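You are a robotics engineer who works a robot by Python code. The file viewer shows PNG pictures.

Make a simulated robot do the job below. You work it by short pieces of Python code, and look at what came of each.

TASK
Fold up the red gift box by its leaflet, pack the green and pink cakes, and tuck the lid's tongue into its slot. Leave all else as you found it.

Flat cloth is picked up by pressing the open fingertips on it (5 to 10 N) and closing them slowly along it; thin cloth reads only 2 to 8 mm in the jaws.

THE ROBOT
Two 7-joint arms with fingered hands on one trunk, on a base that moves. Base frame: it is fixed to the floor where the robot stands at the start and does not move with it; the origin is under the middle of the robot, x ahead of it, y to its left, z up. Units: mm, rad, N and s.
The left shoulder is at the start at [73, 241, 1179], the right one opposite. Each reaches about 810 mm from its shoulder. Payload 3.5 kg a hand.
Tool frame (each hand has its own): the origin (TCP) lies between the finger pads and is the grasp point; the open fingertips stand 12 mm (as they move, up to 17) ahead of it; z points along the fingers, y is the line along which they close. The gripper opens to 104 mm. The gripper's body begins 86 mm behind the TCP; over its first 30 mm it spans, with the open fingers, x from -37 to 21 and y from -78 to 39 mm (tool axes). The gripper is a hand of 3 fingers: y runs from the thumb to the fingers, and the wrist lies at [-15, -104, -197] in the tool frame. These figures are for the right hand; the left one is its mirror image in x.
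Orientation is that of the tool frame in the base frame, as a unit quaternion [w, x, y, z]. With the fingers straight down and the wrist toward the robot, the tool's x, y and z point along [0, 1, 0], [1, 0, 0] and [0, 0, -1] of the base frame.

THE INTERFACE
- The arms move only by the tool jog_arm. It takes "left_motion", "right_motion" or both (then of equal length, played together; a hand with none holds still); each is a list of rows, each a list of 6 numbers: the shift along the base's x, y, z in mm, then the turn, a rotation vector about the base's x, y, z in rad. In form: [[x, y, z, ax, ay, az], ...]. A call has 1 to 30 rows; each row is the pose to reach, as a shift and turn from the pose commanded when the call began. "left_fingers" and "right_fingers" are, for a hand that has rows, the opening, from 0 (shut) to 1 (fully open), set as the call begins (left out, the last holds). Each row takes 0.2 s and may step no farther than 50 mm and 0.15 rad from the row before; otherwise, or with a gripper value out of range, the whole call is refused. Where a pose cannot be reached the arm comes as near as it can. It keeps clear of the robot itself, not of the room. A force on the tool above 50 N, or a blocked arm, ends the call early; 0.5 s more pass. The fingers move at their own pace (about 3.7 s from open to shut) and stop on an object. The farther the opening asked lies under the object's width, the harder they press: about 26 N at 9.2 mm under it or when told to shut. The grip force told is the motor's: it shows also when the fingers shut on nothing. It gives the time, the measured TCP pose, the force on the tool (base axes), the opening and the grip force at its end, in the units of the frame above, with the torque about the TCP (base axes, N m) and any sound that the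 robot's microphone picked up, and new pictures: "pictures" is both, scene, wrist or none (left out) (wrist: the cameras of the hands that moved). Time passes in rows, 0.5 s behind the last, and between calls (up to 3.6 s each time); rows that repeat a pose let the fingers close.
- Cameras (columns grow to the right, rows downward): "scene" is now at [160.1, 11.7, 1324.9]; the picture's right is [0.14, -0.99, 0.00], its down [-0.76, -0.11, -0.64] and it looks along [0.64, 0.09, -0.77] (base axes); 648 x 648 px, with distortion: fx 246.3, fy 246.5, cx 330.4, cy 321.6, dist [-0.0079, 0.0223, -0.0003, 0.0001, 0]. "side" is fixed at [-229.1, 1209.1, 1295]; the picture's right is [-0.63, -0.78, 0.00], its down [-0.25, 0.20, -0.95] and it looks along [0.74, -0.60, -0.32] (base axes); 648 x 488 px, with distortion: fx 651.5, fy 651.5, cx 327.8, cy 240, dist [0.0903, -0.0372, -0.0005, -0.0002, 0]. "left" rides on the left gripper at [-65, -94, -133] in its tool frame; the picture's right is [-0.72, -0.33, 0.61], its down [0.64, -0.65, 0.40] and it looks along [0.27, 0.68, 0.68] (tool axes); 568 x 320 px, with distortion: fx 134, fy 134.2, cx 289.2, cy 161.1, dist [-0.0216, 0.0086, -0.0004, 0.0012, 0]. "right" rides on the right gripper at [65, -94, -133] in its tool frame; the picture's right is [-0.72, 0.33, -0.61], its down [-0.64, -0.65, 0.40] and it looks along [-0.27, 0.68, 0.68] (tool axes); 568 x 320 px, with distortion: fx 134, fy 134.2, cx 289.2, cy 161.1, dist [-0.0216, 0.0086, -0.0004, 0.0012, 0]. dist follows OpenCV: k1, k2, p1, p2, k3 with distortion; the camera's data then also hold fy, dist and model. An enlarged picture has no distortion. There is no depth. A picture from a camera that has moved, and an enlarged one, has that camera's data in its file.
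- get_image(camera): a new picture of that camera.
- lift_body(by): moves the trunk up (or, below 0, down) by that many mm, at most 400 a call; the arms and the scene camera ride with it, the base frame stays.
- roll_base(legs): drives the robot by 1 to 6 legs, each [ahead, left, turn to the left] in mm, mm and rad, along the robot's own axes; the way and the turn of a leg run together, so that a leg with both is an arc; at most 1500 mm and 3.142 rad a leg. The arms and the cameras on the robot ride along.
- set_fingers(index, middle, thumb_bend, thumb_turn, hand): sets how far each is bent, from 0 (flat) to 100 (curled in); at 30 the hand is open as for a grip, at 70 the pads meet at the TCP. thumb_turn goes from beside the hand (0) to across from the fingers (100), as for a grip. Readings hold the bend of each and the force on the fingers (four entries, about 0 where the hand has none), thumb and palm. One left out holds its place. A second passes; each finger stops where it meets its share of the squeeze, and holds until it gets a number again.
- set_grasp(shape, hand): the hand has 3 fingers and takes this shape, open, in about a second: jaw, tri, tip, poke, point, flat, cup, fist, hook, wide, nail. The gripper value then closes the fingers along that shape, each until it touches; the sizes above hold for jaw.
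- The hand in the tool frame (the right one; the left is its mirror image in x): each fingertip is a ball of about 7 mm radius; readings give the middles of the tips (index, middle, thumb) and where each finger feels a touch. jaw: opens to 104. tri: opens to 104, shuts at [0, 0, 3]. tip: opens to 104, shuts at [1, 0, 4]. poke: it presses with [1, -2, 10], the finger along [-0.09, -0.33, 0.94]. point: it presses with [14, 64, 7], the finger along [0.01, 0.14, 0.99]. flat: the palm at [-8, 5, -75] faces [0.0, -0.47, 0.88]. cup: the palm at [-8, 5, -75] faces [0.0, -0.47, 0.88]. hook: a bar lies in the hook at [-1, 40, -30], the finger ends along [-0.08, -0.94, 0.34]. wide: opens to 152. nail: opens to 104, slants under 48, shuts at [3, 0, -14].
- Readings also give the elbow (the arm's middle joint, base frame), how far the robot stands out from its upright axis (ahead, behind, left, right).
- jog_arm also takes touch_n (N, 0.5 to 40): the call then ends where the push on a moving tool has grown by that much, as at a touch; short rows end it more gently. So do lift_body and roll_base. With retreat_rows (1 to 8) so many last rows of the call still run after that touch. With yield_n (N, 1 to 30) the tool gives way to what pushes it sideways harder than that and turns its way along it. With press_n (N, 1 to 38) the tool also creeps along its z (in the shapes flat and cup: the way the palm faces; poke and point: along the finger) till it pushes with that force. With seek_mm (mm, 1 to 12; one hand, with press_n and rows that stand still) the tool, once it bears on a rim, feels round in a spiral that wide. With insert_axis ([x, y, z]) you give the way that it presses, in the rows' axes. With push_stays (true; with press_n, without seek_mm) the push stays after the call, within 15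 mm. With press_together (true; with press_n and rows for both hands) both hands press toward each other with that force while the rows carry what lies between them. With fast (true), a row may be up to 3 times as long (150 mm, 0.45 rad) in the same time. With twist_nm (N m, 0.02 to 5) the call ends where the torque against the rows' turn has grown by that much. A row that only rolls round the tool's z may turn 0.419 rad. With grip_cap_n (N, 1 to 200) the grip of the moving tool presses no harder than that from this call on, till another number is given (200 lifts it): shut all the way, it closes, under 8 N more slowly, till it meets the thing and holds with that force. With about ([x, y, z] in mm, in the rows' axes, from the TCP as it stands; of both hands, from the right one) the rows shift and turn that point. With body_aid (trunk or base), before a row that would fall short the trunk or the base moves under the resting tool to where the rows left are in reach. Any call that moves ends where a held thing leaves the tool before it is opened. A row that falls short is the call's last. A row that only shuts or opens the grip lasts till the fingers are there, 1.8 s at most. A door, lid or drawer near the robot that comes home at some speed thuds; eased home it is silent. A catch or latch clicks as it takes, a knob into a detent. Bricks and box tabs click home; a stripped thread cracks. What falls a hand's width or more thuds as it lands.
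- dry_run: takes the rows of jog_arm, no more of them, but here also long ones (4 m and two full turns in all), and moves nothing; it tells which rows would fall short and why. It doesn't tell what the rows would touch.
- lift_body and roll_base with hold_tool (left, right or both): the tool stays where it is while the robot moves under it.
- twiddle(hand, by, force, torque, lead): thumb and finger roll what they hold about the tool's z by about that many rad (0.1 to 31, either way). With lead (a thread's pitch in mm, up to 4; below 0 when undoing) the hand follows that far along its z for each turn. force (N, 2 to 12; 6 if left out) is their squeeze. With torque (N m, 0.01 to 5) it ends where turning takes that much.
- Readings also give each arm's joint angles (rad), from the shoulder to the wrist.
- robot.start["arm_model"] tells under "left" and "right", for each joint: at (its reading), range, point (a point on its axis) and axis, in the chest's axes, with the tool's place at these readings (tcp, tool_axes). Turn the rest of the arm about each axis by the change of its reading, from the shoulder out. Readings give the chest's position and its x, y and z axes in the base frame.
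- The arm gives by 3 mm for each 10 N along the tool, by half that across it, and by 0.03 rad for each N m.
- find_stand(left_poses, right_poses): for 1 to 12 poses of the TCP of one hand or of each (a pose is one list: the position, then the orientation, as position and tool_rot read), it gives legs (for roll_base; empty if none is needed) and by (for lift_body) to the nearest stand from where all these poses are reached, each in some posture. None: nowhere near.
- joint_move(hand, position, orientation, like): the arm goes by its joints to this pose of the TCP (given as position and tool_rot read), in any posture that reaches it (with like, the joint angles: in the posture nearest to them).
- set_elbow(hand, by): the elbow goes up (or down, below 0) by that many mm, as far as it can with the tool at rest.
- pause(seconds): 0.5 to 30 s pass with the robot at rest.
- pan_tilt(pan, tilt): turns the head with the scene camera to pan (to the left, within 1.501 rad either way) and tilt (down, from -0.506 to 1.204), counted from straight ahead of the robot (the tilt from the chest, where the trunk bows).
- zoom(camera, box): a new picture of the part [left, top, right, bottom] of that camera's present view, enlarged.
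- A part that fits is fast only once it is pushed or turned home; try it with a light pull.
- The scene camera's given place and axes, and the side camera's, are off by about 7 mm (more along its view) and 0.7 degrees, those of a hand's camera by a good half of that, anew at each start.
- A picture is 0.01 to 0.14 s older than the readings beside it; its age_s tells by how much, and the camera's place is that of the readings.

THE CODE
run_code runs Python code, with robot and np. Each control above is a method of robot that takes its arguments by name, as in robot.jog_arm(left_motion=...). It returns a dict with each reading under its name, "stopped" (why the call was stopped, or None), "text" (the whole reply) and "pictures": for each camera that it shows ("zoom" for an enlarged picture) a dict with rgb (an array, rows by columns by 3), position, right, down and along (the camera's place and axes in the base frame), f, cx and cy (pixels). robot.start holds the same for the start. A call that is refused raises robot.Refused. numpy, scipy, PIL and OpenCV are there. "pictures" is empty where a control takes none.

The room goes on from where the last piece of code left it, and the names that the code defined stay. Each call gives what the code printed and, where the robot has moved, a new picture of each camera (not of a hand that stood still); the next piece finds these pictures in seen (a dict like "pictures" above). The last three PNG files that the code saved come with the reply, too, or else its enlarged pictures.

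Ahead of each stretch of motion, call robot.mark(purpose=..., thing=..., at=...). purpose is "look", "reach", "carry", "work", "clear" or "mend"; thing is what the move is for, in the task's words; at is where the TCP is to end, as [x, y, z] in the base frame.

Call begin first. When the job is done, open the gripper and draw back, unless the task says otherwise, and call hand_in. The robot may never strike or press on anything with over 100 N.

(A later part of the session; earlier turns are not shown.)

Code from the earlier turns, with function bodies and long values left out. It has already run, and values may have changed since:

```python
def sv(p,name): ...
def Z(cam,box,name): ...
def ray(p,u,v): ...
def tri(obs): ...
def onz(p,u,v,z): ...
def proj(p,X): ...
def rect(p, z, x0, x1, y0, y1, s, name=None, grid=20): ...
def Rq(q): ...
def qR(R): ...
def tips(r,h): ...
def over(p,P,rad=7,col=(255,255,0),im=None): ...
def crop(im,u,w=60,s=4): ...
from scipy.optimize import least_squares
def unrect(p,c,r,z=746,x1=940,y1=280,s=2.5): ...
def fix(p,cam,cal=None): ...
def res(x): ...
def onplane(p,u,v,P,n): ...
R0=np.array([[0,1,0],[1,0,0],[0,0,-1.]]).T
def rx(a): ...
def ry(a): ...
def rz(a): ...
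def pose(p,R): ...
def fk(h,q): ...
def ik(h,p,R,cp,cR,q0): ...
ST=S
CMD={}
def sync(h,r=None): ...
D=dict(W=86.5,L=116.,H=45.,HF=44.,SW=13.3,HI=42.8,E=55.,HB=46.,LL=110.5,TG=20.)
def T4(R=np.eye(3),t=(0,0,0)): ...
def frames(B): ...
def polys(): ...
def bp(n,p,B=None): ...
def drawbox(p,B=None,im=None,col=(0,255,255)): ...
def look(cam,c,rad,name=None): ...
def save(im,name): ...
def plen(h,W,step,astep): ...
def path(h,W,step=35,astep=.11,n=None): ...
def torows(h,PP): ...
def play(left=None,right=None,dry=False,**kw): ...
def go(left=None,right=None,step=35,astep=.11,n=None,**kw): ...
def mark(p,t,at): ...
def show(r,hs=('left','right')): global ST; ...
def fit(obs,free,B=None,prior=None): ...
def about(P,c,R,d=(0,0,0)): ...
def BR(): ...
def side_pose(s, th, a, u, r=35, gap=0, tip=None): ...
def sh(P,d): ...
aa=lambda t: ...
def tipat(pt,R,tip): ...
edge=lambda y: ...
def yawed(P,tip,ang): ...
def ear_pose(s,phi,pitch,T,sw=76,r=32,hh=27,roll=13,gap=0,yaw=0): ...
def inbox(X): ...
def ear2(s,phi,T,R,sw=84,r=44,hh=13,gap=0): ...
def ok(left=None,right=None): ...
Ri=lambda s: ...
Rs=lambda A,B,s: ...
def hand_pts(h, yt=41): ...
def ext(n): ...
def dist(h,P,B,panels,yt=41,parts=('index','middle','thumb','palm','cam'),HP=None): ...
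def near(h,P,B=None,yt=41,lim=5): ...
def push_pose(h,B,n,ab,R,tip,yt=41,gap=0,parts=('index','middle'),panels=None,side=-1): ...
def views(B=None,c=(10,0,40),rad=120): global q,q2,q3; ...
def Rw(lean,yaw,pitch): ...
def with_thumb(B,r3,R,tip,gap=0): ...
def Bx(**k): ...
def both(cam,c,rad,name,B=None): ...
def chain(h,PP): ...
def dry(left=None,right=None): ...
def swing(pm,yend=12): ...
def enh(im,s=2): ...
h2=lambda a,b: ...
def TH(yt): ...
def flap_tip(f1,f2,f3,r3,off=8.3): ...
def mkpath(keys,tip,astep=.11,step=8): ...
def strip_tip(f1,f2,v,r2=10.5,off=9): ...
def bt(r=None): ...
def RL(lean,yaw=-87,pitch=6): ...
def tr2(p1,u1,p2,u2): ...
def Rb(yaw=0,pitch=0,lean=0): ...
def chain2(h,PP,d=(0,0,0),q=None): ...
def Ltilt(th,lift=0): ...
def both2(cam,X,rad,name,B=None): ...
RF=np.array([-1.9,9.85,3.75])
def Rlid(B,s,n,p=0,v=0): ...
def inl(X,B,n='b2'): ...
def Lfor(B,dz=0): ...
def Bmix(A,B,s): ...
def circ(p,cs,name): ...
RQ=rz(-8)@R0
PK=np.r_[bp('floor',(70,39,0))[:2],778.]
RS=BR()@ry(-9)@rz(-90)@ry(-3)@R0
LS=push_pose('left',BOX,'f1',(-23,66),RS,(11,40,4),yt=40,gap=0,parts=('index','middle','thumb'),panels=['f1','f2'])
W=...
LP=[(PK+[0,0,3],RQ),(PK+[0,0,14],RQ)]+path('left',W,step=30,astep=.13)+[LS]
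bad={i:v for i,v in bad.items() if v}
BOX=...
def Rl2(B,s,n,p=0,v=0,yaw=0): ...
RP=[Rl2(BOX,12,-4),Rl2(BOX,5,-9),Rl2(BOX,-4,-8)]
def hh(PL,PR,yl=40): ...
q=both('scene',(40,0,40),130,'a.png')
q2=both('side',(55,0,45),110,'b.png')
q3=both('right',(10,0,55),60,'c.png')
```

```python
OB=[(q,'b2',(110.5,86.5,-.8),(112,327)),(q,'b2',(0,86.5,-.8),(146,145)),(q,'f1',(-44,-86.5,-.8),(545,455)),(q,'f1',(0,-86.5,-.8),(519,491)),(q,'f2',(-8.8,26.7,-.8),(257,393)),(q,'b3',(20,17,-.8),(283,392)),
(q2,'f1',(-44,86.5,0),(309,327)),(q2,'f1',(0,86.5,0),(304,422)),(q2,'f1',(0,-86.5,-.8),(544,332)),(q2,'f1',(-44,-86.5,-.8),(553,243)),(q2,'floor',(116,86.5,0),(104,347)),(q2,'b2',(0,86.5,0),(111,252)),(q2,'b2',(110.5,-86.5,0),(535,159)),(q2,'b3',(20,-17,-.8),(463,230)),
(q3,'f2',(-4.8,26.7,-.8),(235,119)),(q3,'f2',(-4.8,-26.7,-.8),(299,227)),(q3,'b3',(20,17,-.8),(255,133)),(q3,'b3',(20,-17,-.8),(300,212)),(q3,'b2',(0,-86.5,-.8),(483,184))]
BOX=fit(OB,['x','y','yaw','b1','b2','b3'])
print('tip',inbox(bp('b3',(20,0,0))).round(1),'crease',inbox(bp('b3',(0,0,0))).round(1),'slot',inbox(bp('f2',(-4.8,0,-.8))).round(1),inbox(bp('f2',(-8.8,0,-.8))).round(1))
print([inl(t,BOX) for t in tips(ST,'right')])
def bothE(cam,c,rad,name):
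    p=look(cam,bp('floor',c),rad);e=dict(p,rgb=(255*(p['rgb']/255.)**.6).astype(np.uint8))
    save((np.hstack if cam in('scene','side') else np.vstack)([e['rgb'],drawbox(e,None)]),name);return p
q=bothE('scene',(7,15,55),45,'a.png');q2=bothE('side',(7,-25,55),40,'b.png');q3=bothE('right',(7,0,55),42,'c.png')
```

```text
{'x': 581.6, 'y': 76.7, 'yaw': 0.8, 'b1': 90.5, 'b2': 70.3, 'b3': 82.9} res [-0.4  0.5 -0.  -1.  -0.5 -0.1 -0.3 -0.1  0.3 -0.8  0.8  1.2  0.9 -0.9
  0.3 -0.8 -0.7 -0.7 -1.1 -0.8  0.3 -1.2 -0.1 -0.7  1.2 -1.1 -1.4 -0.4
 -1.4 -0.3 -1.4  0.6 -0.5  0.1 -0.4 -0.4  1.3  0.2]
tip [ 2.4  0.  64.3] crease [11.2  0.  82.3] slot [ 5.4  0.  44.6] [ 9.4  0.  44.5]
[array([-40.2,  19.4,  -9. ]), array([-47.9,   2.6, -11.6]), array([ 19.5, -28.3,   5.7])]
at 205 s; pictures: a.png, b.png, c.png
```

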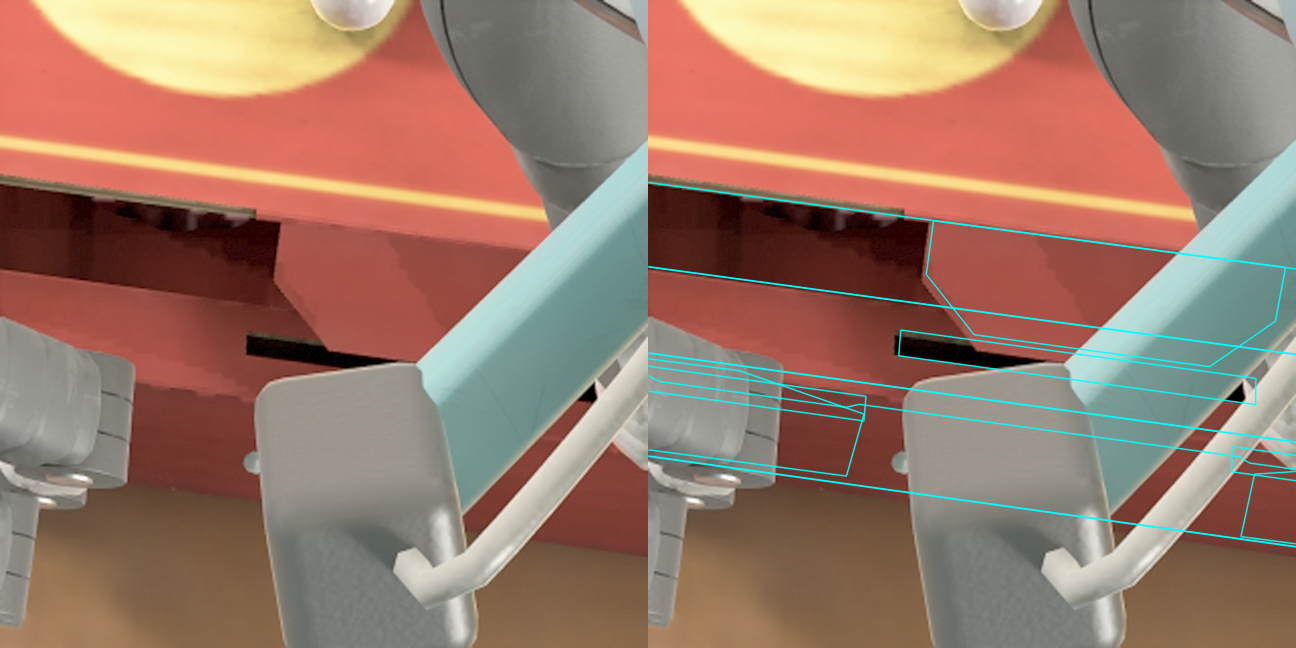

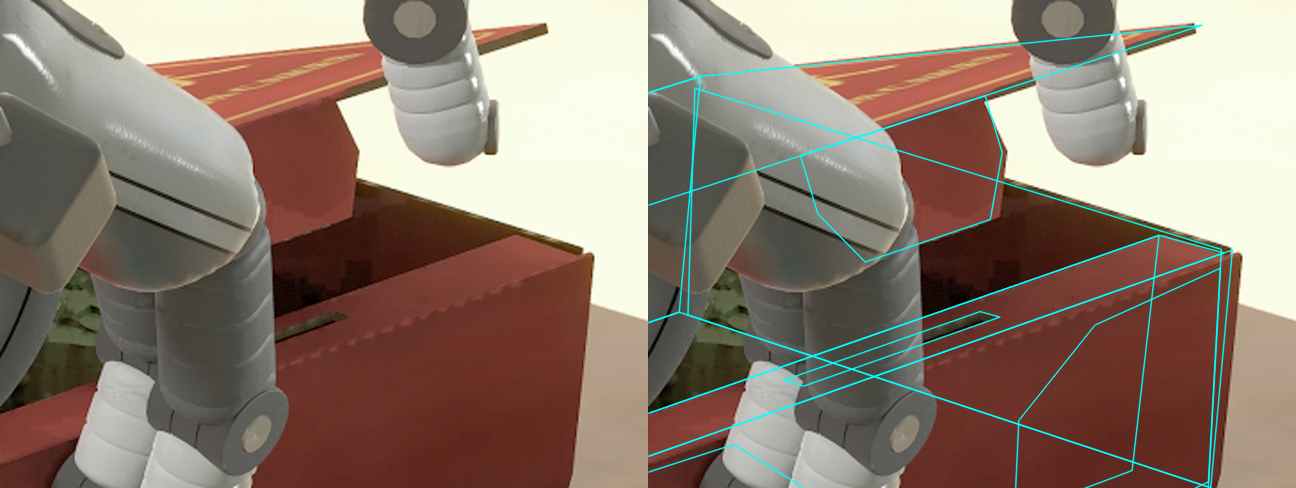

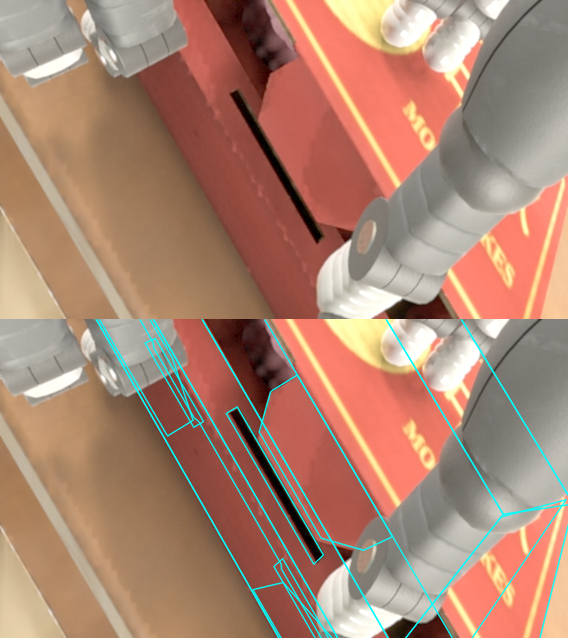

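```python
from scipy.optimize import brentq
RI=np.array([6.5,9.8,3.8])
def guide(tu,tz,b2,yaw=25,tv=-8,RT=RT,n=-9.2):
    f=lambda p:tipat((tu,tv,tz),Rb(yaw,p),RT)
    g=lambda p:(np.linalg.inv(frames(Bx(b2=b2))['b2'])@np.r_[f(p)[0]+f(p)[1]@RI,1])[2]-n
    p=brentq(g,-15,40);P=f(p);print('pitch',round(p,1),'index',inl(P[0]+P[1]@RI,Bx(b2=b2)));return P
G1=guide(0,60,76)
P0=CMD['right']
i0=P0[0]+P0[1]@RI;i1=G1[0]+G1[1]@RI
RP=[(i0+(i1-i0)*s-Rs(P0[1],G1[1],s)@RI,Rs(P0[1],G1[1],s)) for s in(.2,.45,.7,.9,1)]
assert ok(right=RP);print(hh(CMD['left'],G1))
mark('work',"lid's tongue",G1[0])
r=play(right=RP);bt()
BOX['b2']=76
q=bothE('scene',(7,0,55),50,'a.png');q2=bothE('side',(7,-25,55),40,'b.png');q3=bothE('right',(7,0,55),42,'c.png')
```

```text
pitch 15.7 index [-34.4  21.5  -9.2]
45.9
  err right [0.5 0.7 1.6] [ 0.1 -0.1  0.1]
t 206.6 stopped: None
  L [560.  184.2 784.8] F [0.3, 0.2, -0.8] w 64.5 ff [0.0, 0.3, 0.0, 0.1, 0.0, 0.1] tips [[554.8, 145.1, 783.1], [571.7, 145.5, 785.7], [559.6, 224.5, 779.8]] touch []
  R [619.   89.1 836.5] F [0.8, -0.9, 1.0] w 61.1 ff [1.0, 0.0, 0.0, 0.0, 0.0, 0.0] tips [[625.9, 97.1, 833.9], [632.9, 84.4, 835.1], [564.0, 53.1, 820.1]] touch [[625.6, 100.6, 828.1], None, None]
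right [[44.5, 19.8, 72.7], [51.4, 7.0, 73.9], [-17.9, -23.4, 58.9]] touch [[44.2, 23.3, 66.9], None, None] Fbox [ 0.8 -0.9  1. ]
left [[-25.9, 68.8, 21.9], [-9.0, 68.9, 24.5], [-20.1, 148.1, 18.6]] touch [] Fbox [ 0.3  0.2 -0.8]
at 207 s; pictures: scene, right, side, a.png, b.png, c.png
```

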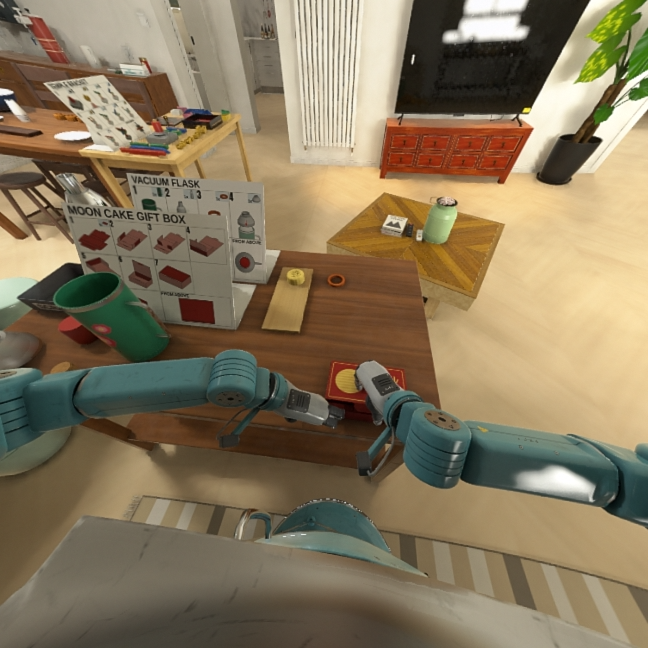

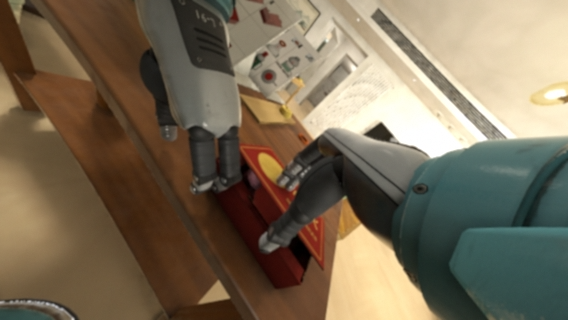

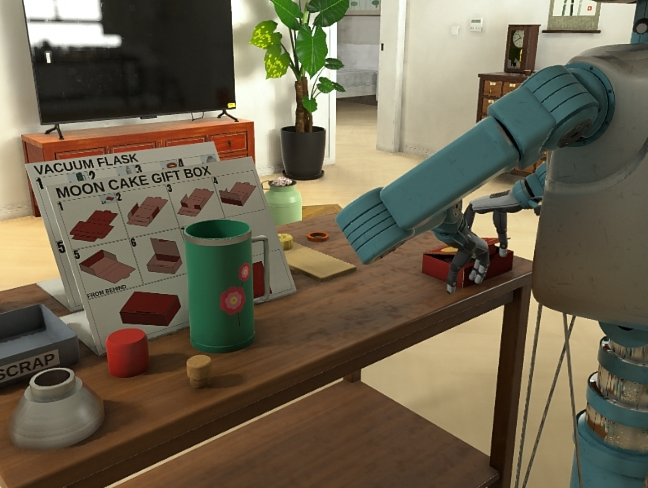

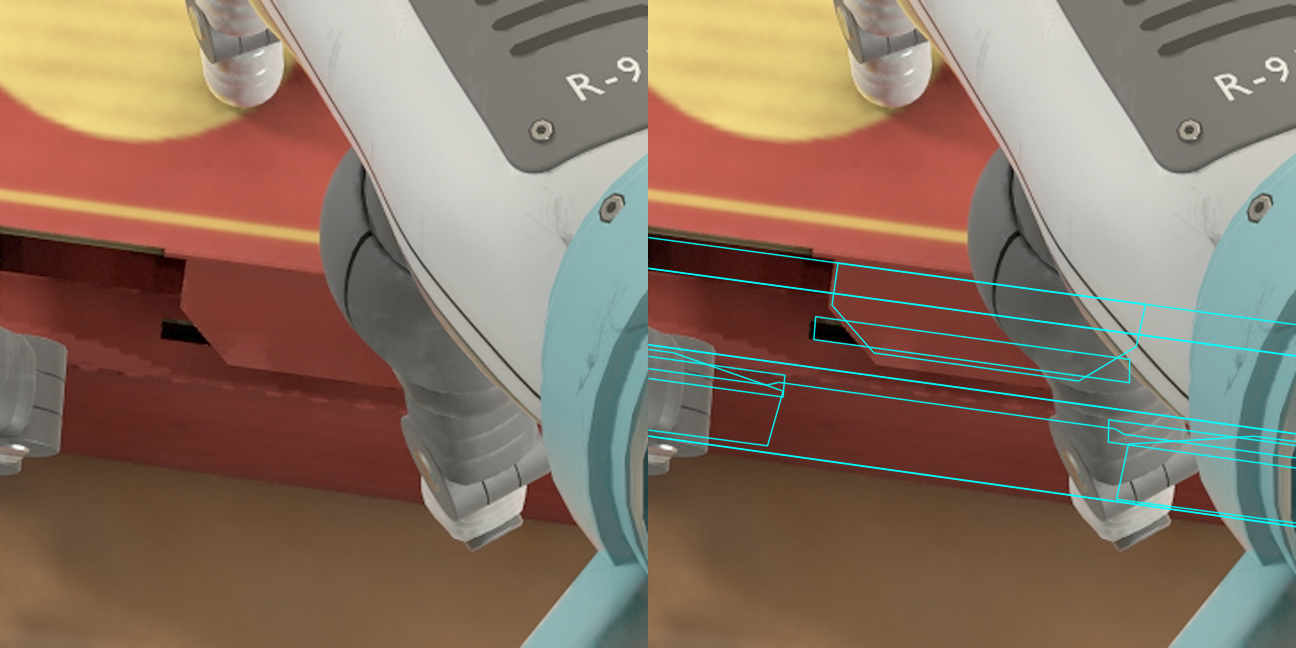

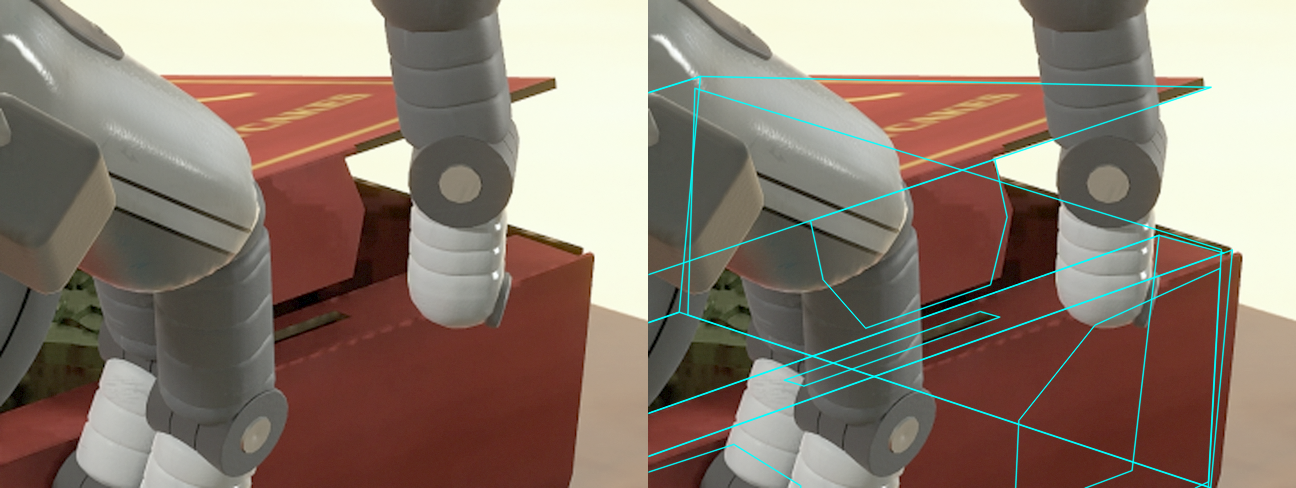

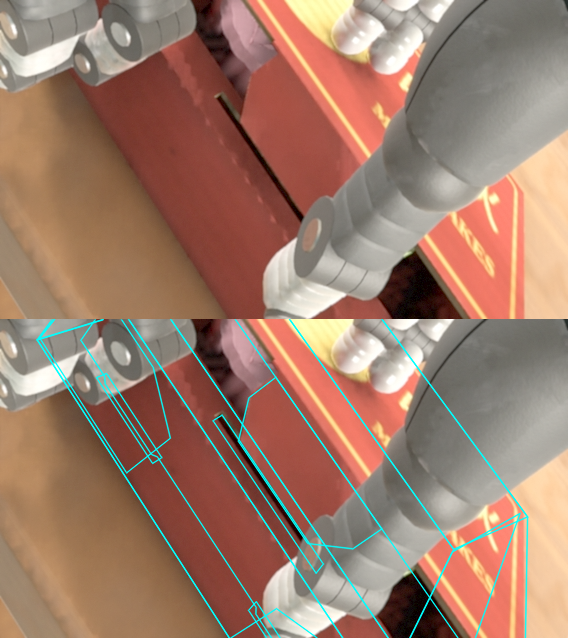

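```python
r=show(robot.set_fingers(thumb_bend=41,hand='right'));bt();print(r['right_fingertips'],r['right_bend'])
BOX['b3']=97
q=bothE('scene',(7,0,55),50,'a.png');q2=bothE('side',(7,-25,55),40,'b.png');q3=bothE('right',(7,0,55),42,'c.png')
```

```text
t 208.0 stopped: None left_mean force=[-0.15, 0.24, -0.22] right_mean force=[0.0, -0.2, 0.95]
  L [560.  184.1 784.8] F [-0.3, -0.1, 1.1] w 64.5 ff [0.0, 0.3, 0.0, 0.1, 0.0, 0.0] tips [[554.9, 145.0, 783.2], [571.8, 145.4, 785.8], [559.5, 224.4, 779.7]] touch []
  R [619.1  88.9 836.6] F [0.8, 0.2, 0.5] w 34.7 ff [0.9, 0.0, 0.0, 0.0, 0.6, 0.0] tips [[623.8, 97.1, 834.3], [633.0, 84.2, 835.2], [584.9, 69.1, 821.2]] touch [[625.5, 102.4, 827.8], None, [592.5, 69.7, 823.0]]
right [[42.5, 19.8, 73.1], [51.5, 6.8, 74.0], [3.2, -7.6, 60.0]] touch [[44.2, 25.1, 66.6], None, [10.7, -7.2, 61.8]] Fbox [0.8 0.2 0.5]
left [[-25.9, 68.6, 22.0], [-9.0, 68.9, 24.6], [-20.2, 148.0, 18.5]] touch [] Fbox [-0.3 -0.1  1.1]
[[5.3, 6.9, 4.4], [-10.3, 9.7, 4.2], [-2.9, -42.1, 4.1]] [70.0, 68.0, 44.0, 100.0]
at 208 s; pictures: scene, right, side, a.png, b.png, c.png
```

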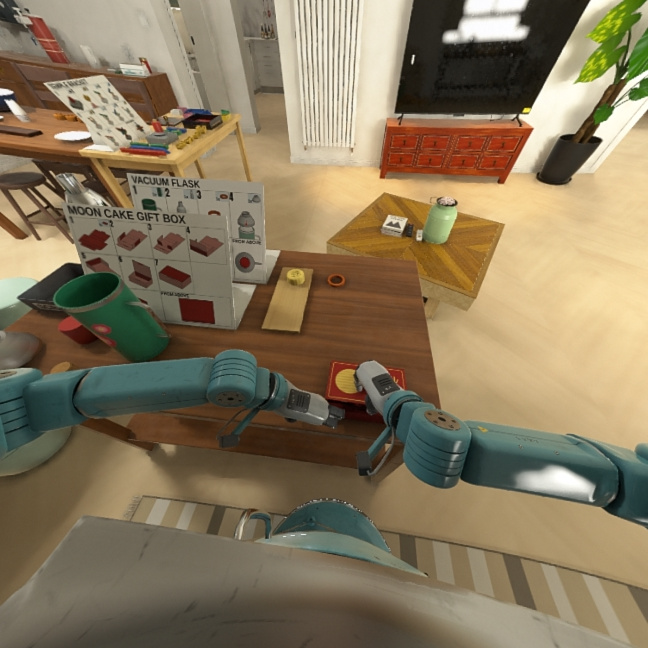

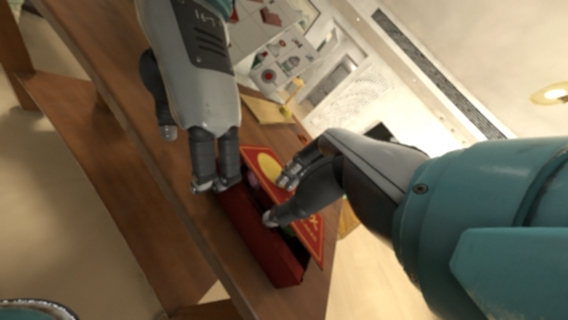

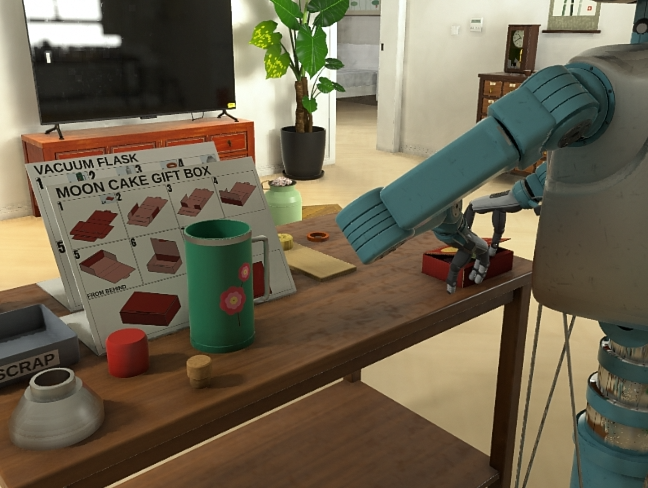

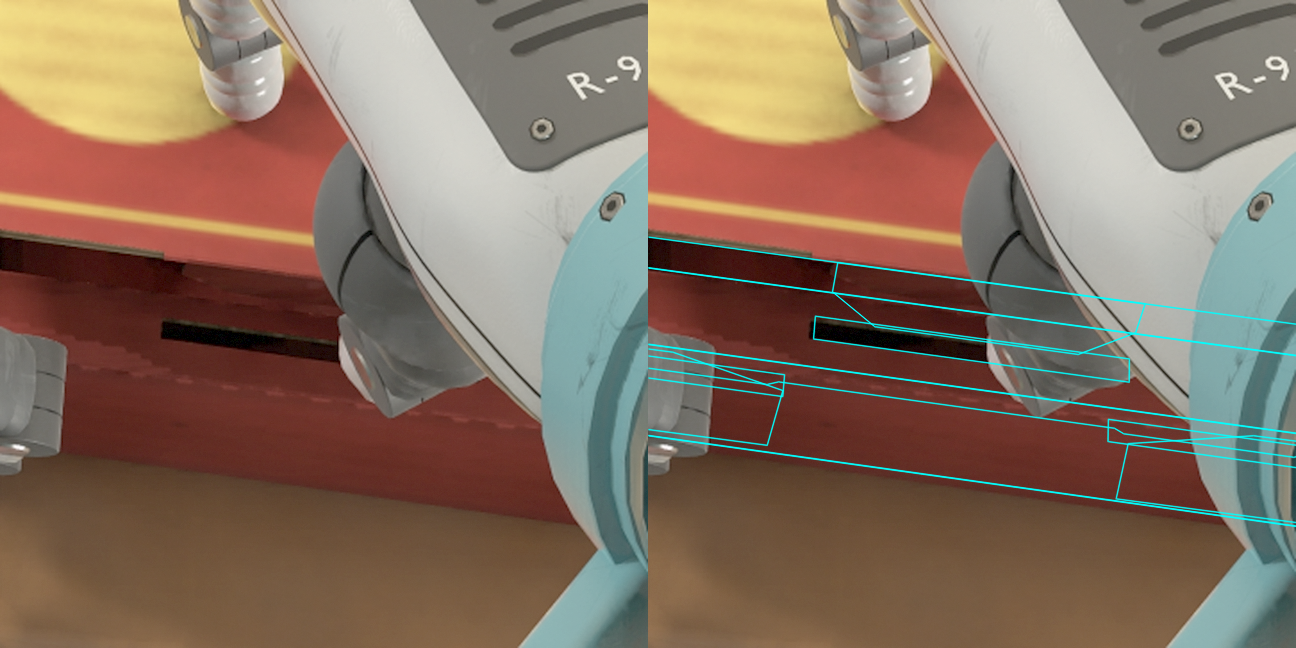

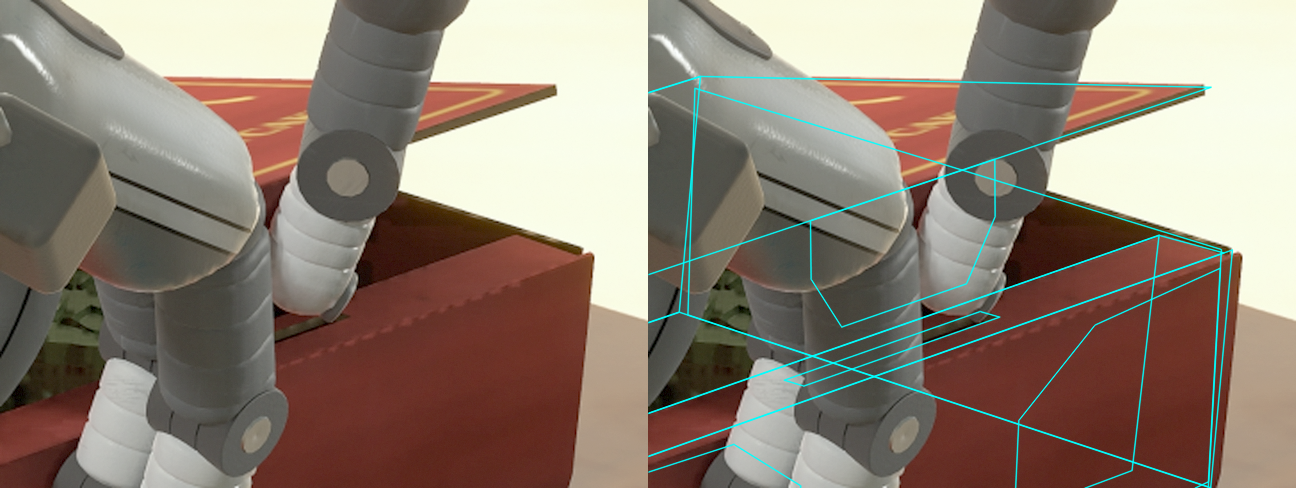

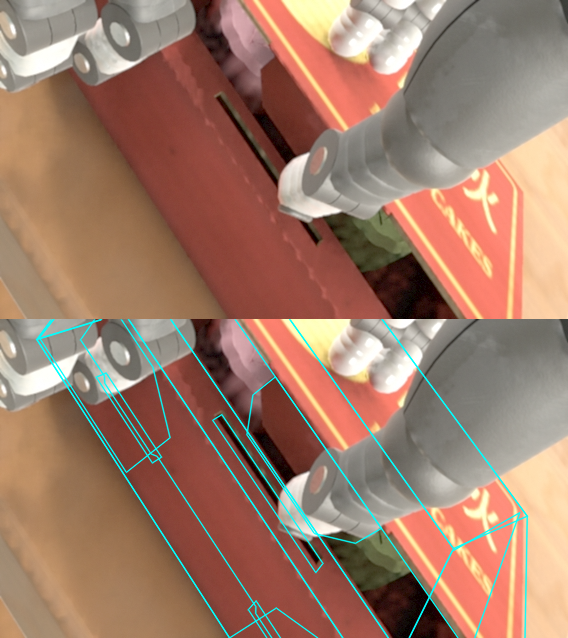

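```python
BOX=fit([(q3,'b3',(20,17,-.8),(262,105)),(q3,'b3',(11,25,-.8),(261,70)),(q2,'b2',(110.5,-86.5,0),(556,91))],['b2','b3'])
print('tip',inbox(bp('b3',(20,0,0))).round(1),'thumb in tongue frame',inl(tips(ST,'right')[2],BOX,'b3'))
P0=CMD['right']
RP=[sh(P0,d) for d in((-1.8,0,-1),(-3.2,0,-2.2),(-4,0,-3.2))]
mark('work',"lid's tongue",RP[-1][0])
r=play(right=RP);bt()
BOX.update(b2=79,b3=100)
q=bothE('scene',(7,0,55),50,'a.png');q2=bothE('side',(7,-25,55),40,'b.png');q3=bothE('right',(7,0,55),42,'c.png')
```

```text
{'b2': 76.1, 'b3': 120.4} res [ 0.3 -0.4 -0.7  0.6  1.2 -0.6]
tip [14.   0.  52.5] thumb in tongue frame [ 9.7 -7.6 -8.1]
  err right [0.4 1.9 0.2] [ 0.1 -0.1  0.1]
t 209.3 stopped: None
  L [560.  184.1 784.8] F [0.3, -0.1, 0.2] w 64.5 ff [0.1, 0.2, 0.0, 0.1, 0.0, 0.0] tips [[554.9, 145.0, 783.2], [571.8, 145.4, 785.8], [559.5, 224.4, 779.7]] touch []
  R [614.9  90.3 831.9] F [-0.2, 0.3, 2.1] w 34.5 ff [1.0, 0.0, 0.0, 0.0, 0.4, 0.0] tips [[616.8, 98.3, 830.3], [628.8, 85.6, 830.5], [580.4, 69.8, 815.7]] touch [[618.3, 103.0, 823.2], None, [586.9, 69.7, 815.7]]
right [[35.5, 21.2, 69.1], [47.3, 8.3, 69.3], [-1.3, -6.9, 54.5]] touch [[37.0, 25.8, 62.0], None, [5.2, -7.1, 54.5]] Fbox [-0.2  0.3  2.1]
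left [[-25.9, 68.6, 22.0], [-9.0, 68.9, 24.6], [-20.2, 148.0, 18.5]] touch [] Fbox [ 0.3 -0.1  0.2]
at 209 s; pictures: scene, right, side, a.png, b.png, c.png
```

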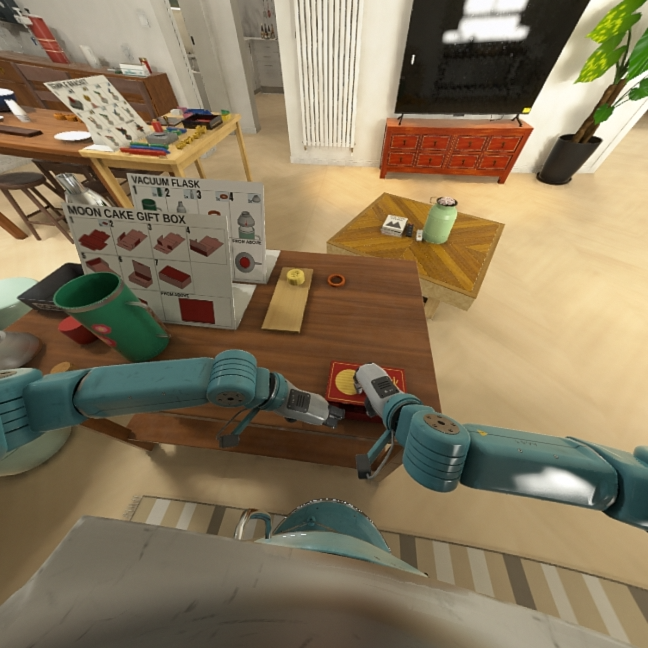

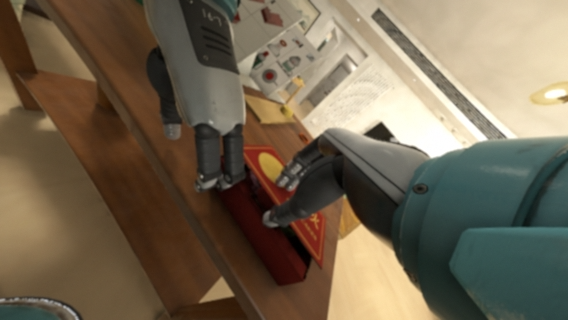

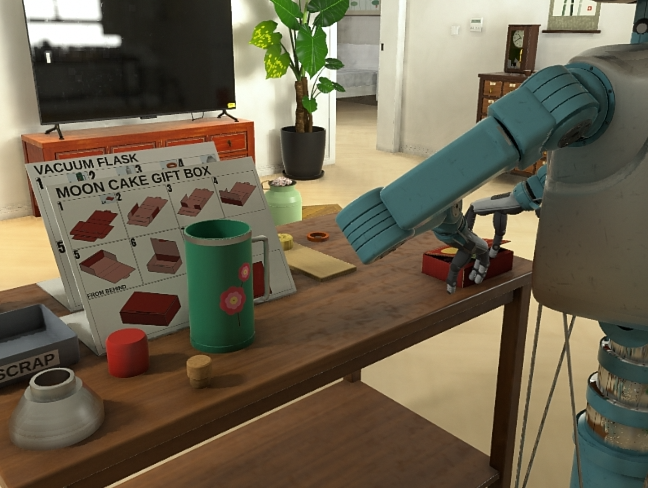

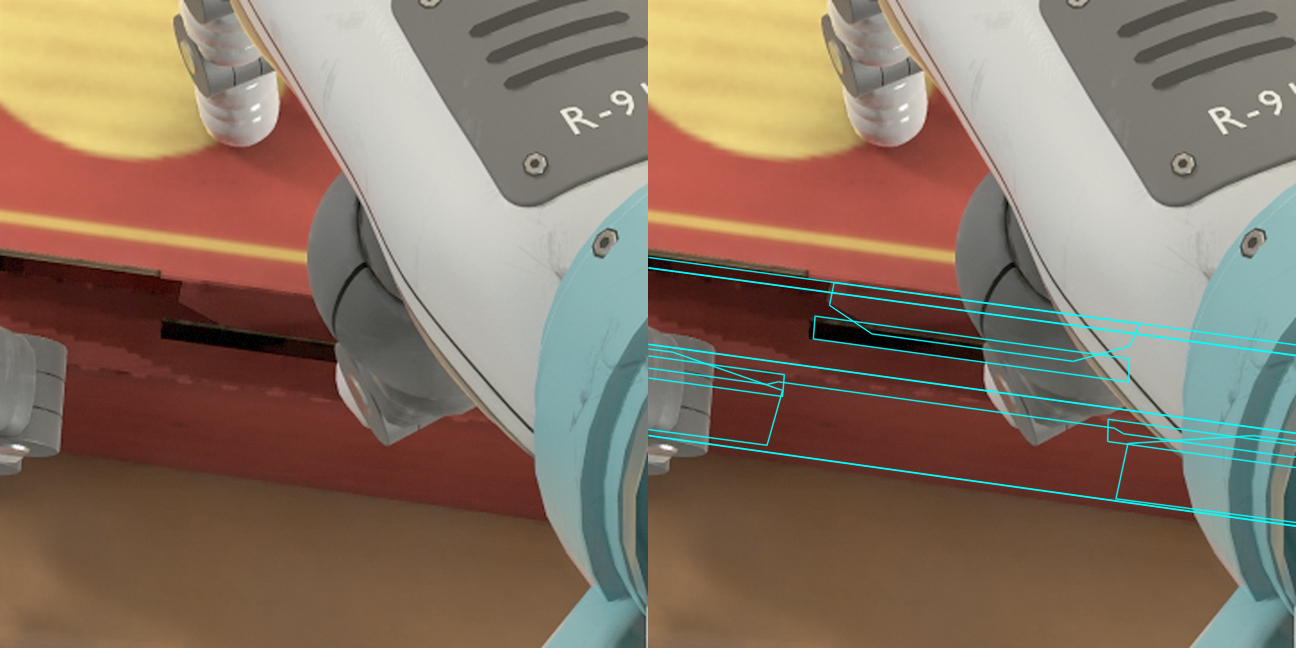

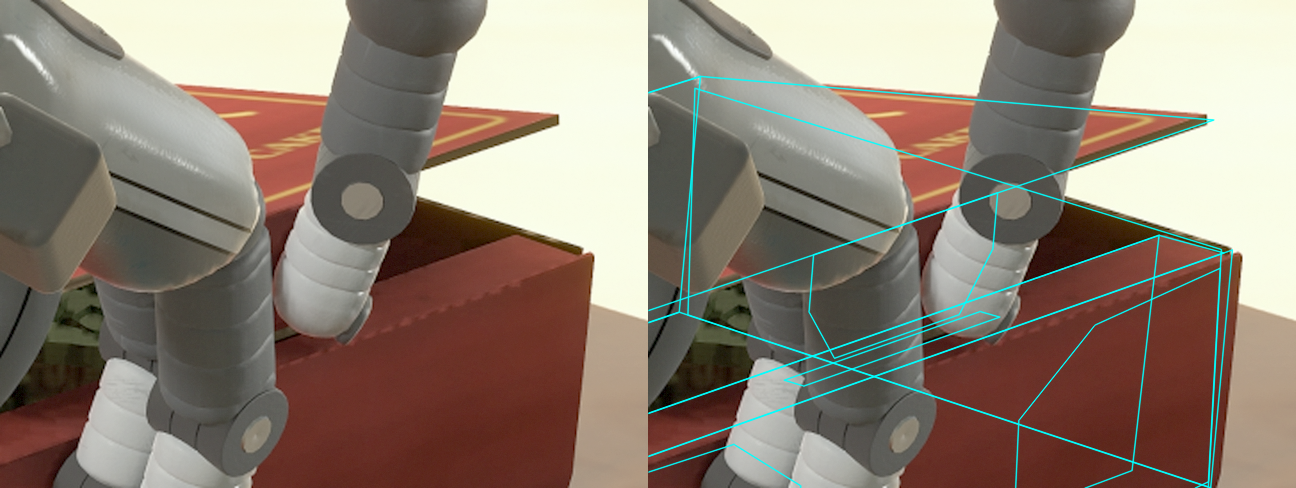

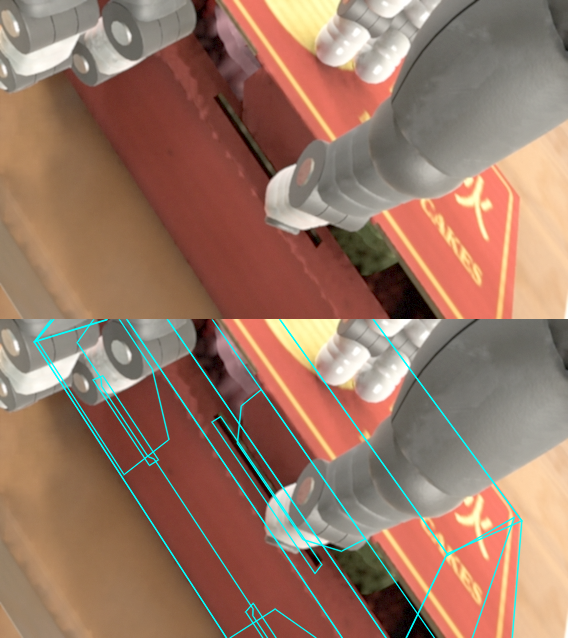

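```python
P0=CMD['right'];th=tips(ST,'right')[2]
def pit(P,deg,d,c): return about(P,c,BR()@ry(deg)@BR().T,BR()@np.array(d,float))
RP=[pit(P0,.3,(-1.2,0,.2),th),pit(P0,1,(-2,0,.3),th)]
mark('work',"lid's tongue",RP[-1][0])
r=play(right=RP);bt()
BOX.update(b2=79.5,b3=100)
q=bothE('scene',(7,12,50),30,'a.png');q2=bothE('side',(7,-25,55),40,'b.png');q3=bothE('right',(7,10,50),32,'c.png')
```

```text
t 210.4 stopped: stopped in row 2 (right hand): the held thing left the tool; the commanded pose is now the measured one
  L [560.  184.1 784.8] F [-0.5, -0.1, -0.3] w 64.5 ff [0.0, 0.2, 0.1, 0.0, 0.0, 0.0] tips [[554.9, 145.0, 783.2], [571.8, 145.4, 785.8], [559.5, 224.4, 779.7]] touch []
  R [614.3  88.4 831.3] F [-1.0, 0.2, 0.7] w 42.9 ff [0.1, 0.3, 0.0, 0.1, 0.1, 0.0] tips [[624.6, 99.7, 830.9], [628.2, 83.7, 829.8], [579.1, 66.5, 815.5]] touch [None, [627.2, 86.7, 821.8], None]
right [[43.3, 22.4, 69.7], [46.6, 6.4, 68.6], [-2.7, -10.1, 54.3]] touch [None, [45.7, 9.3, 60.6], None] Fbox [-1.   0.2  0.7]
left [[-25.9, 68.6, 22.0], [-9.0, 68.9, 24.6], [-20.2, 148.0, 18.5]] touch [] Fbox [-0.5 -0.1 -0.3]
at 211 s; pictures: scene, right, side, a.png, b.png, c.png
```

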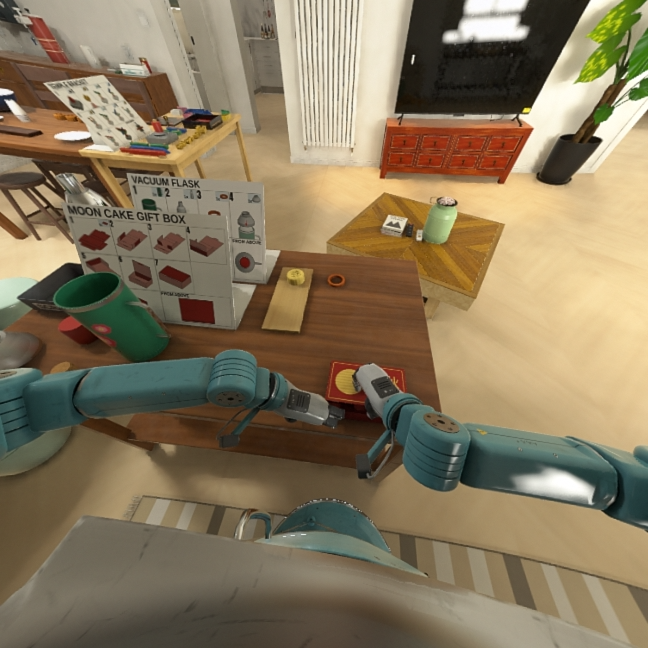

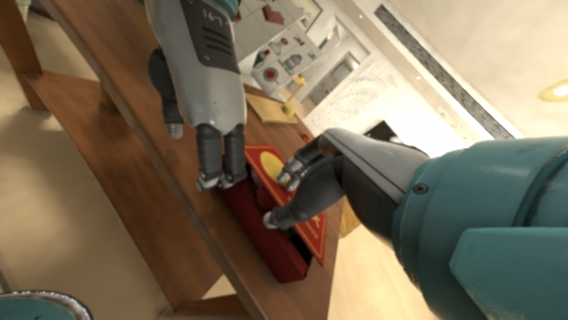

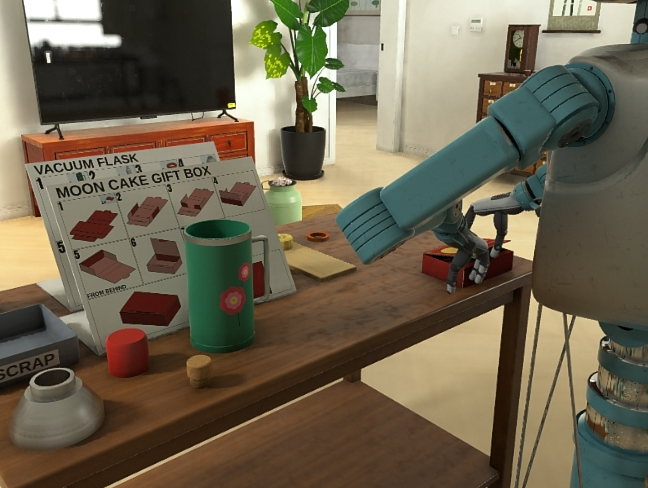

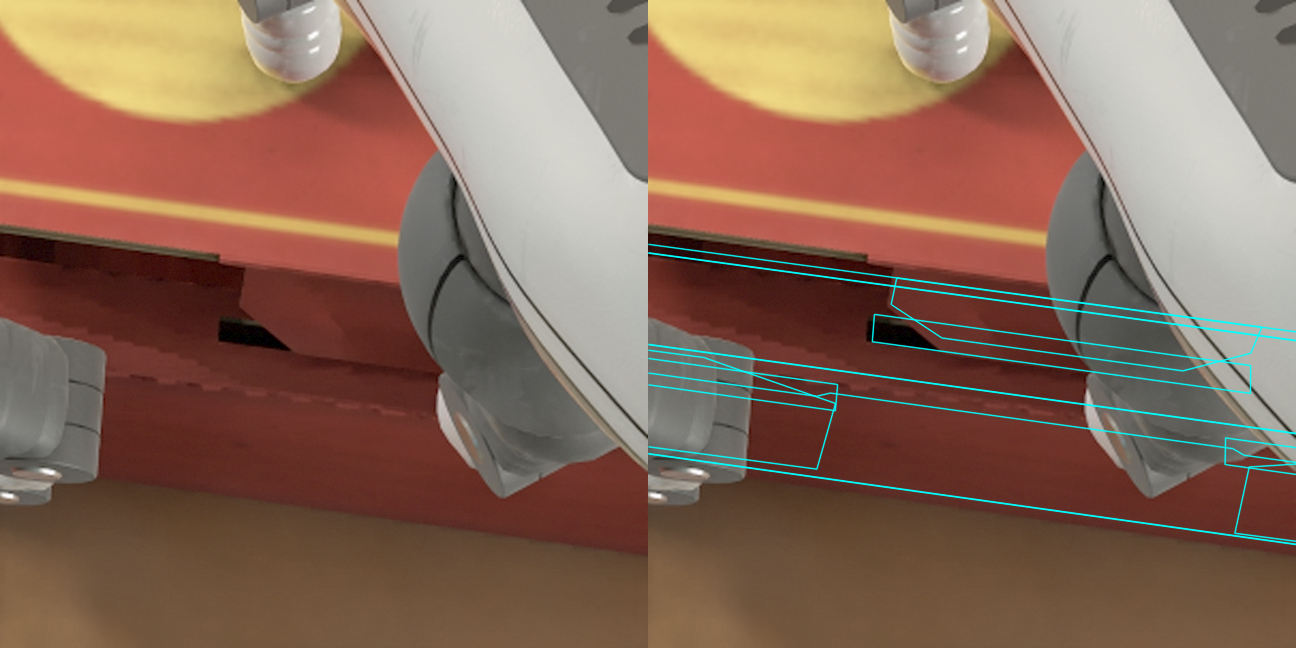

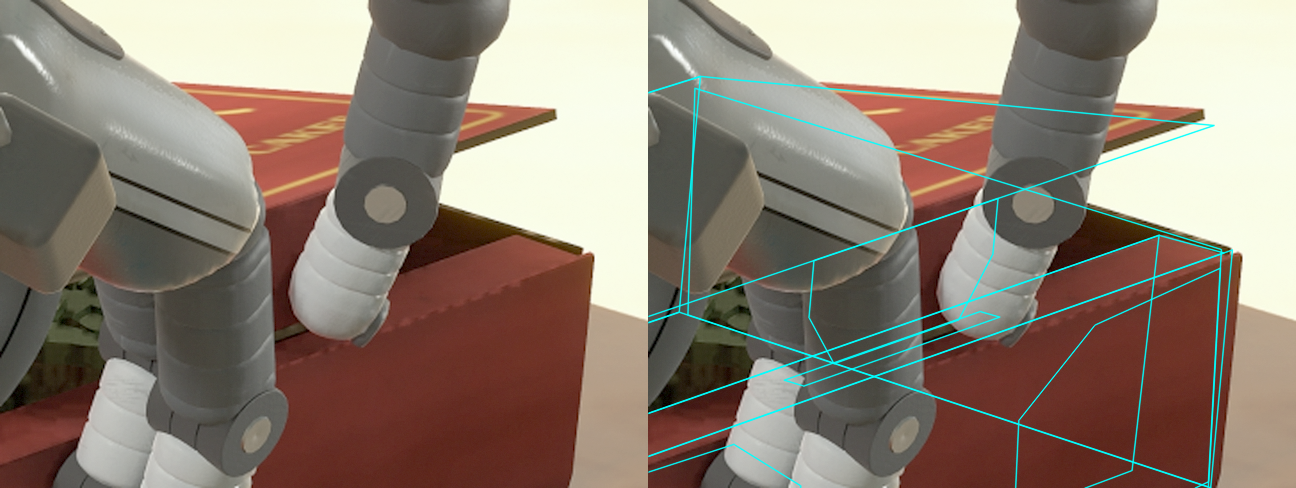

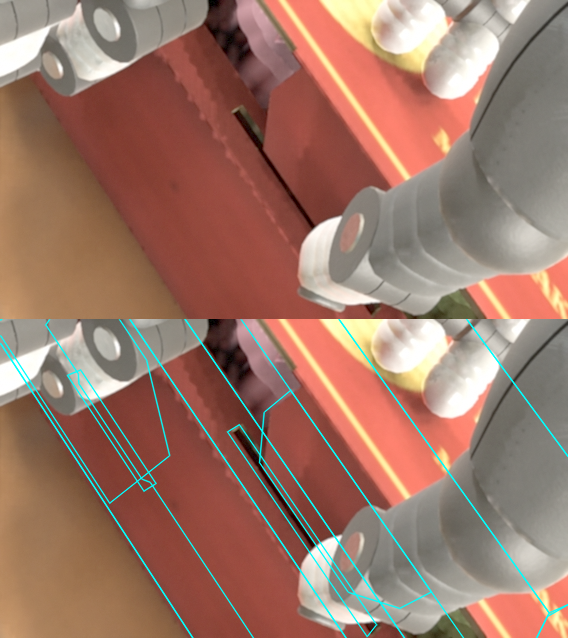

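```python
def rel(obs,ref=(4.8,26.7,44.8)):
    X0=bp('floor',ref)
    f=lambda x:np.concatenate([(proj(p,bp('floor',x))-proj(p,X0)-(np.array(a)-np.array(b)))*((X0-p['position'])@p['along'])/p['f'] for p,a,b in obs])
    s=least_squares(f,np.array(ref));return s.x.round(1),s.fun.round(1)
print('tip outer corner',rel([(q,(289,350),(219,341)),(q3,(263,150),(232,111))]))
print('slot rear',rel([(q,(219,318),(219,341)),(q3,(243,106),(232,111))]))
print('crease',rel([(q,(244,264),(219,341)),(q3,(300,68),(232,111))]))
print(ST['right_fingertips'],ST['right_bend'])
```

```text
tip outer corner (array([ 4.6, 16.3, 46. ]), array([ 0.6, -0.1, -0.4, -0.4]))
slot rear (array([ 8.3, 26.7, 44.4]), array([ 0.3, -0.1, -0.2, -0.2]))
crease (array([ 8.5, 24.9, 65.1]), array([ 0.1, -0. , -0.1, -0.1]))
[[5.7, 13.6, 4.1], [-10.3, 9.7, 4.2], [-4.4, -43.9, 4.5]] [65.0, 68.0, 36.0, 100.0]
at 211 s; pictures: none, as the robot has not moved
```

```python
P0=CMD['right'];th=tips(ST,'right')[2]
RP=[pit(P0,0,(1,0,0),th),pit(P0,1.5,(1.1,0,0),th),pit(P0,3,(1.2,0,0),th),pit(P0,5,(1.2,0,0),th)]
mark('work',"lid's tongue",RP[-1][0])
r=play(right=RP);bt()
BOX.update(b2=82,b3=98)
q=bothE('scene',(7,12,50),30,'a.png');q2=bothE('side',(7,-25,55),40,'b.png');q3=bothE('right',(7,10,50),32,'c.png')
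```

```text
err right [-0.   1.7  1.7] [ 0.4 -0.2  0. ]
t 211.7 stopped: None
  L [559.9 184.2 784.8] F [-0.2, 0.4, -0.1] w 64.5 ff [0.1, 0.2, 0.1, 0.1, 0.0, 0.1] tips [[554.8, 145.1, 783.1], [571.7, 145.6, 785.8], [559.3, 224.5, 779.8]] touch []
  R [616.7  90.1 829.8] F [-0.1, 1.8, 3.2] w 44.2 ff [0.1, 3.8, 0.0, 0.0, 0.1, 0.0] tips [[624.4, 100.5, 827.5], [630.4, 85.4, 827.1], [576.2, 67.8, 818.9]] touch [None, [628.1, 88.1, 818.7], None]
right [[43.0, 23.2, 66.3], [48.9, 8.0, 65.9], [-5.6, -8.9, 57.7]] touch [None, [46.6, 10.8, 57.5], None] Fbox [-0.1  1.8  3.2]
left [[-25.9, 68.7, 21.9], [-9.0, 69.0, 24.6], [-20.4, 148.1, 18.6]] touch [] Fbox [-0.2  0.4 -0.1]
at 212 s; pictures: scene, right, side, a.png, b.png, c.png
```

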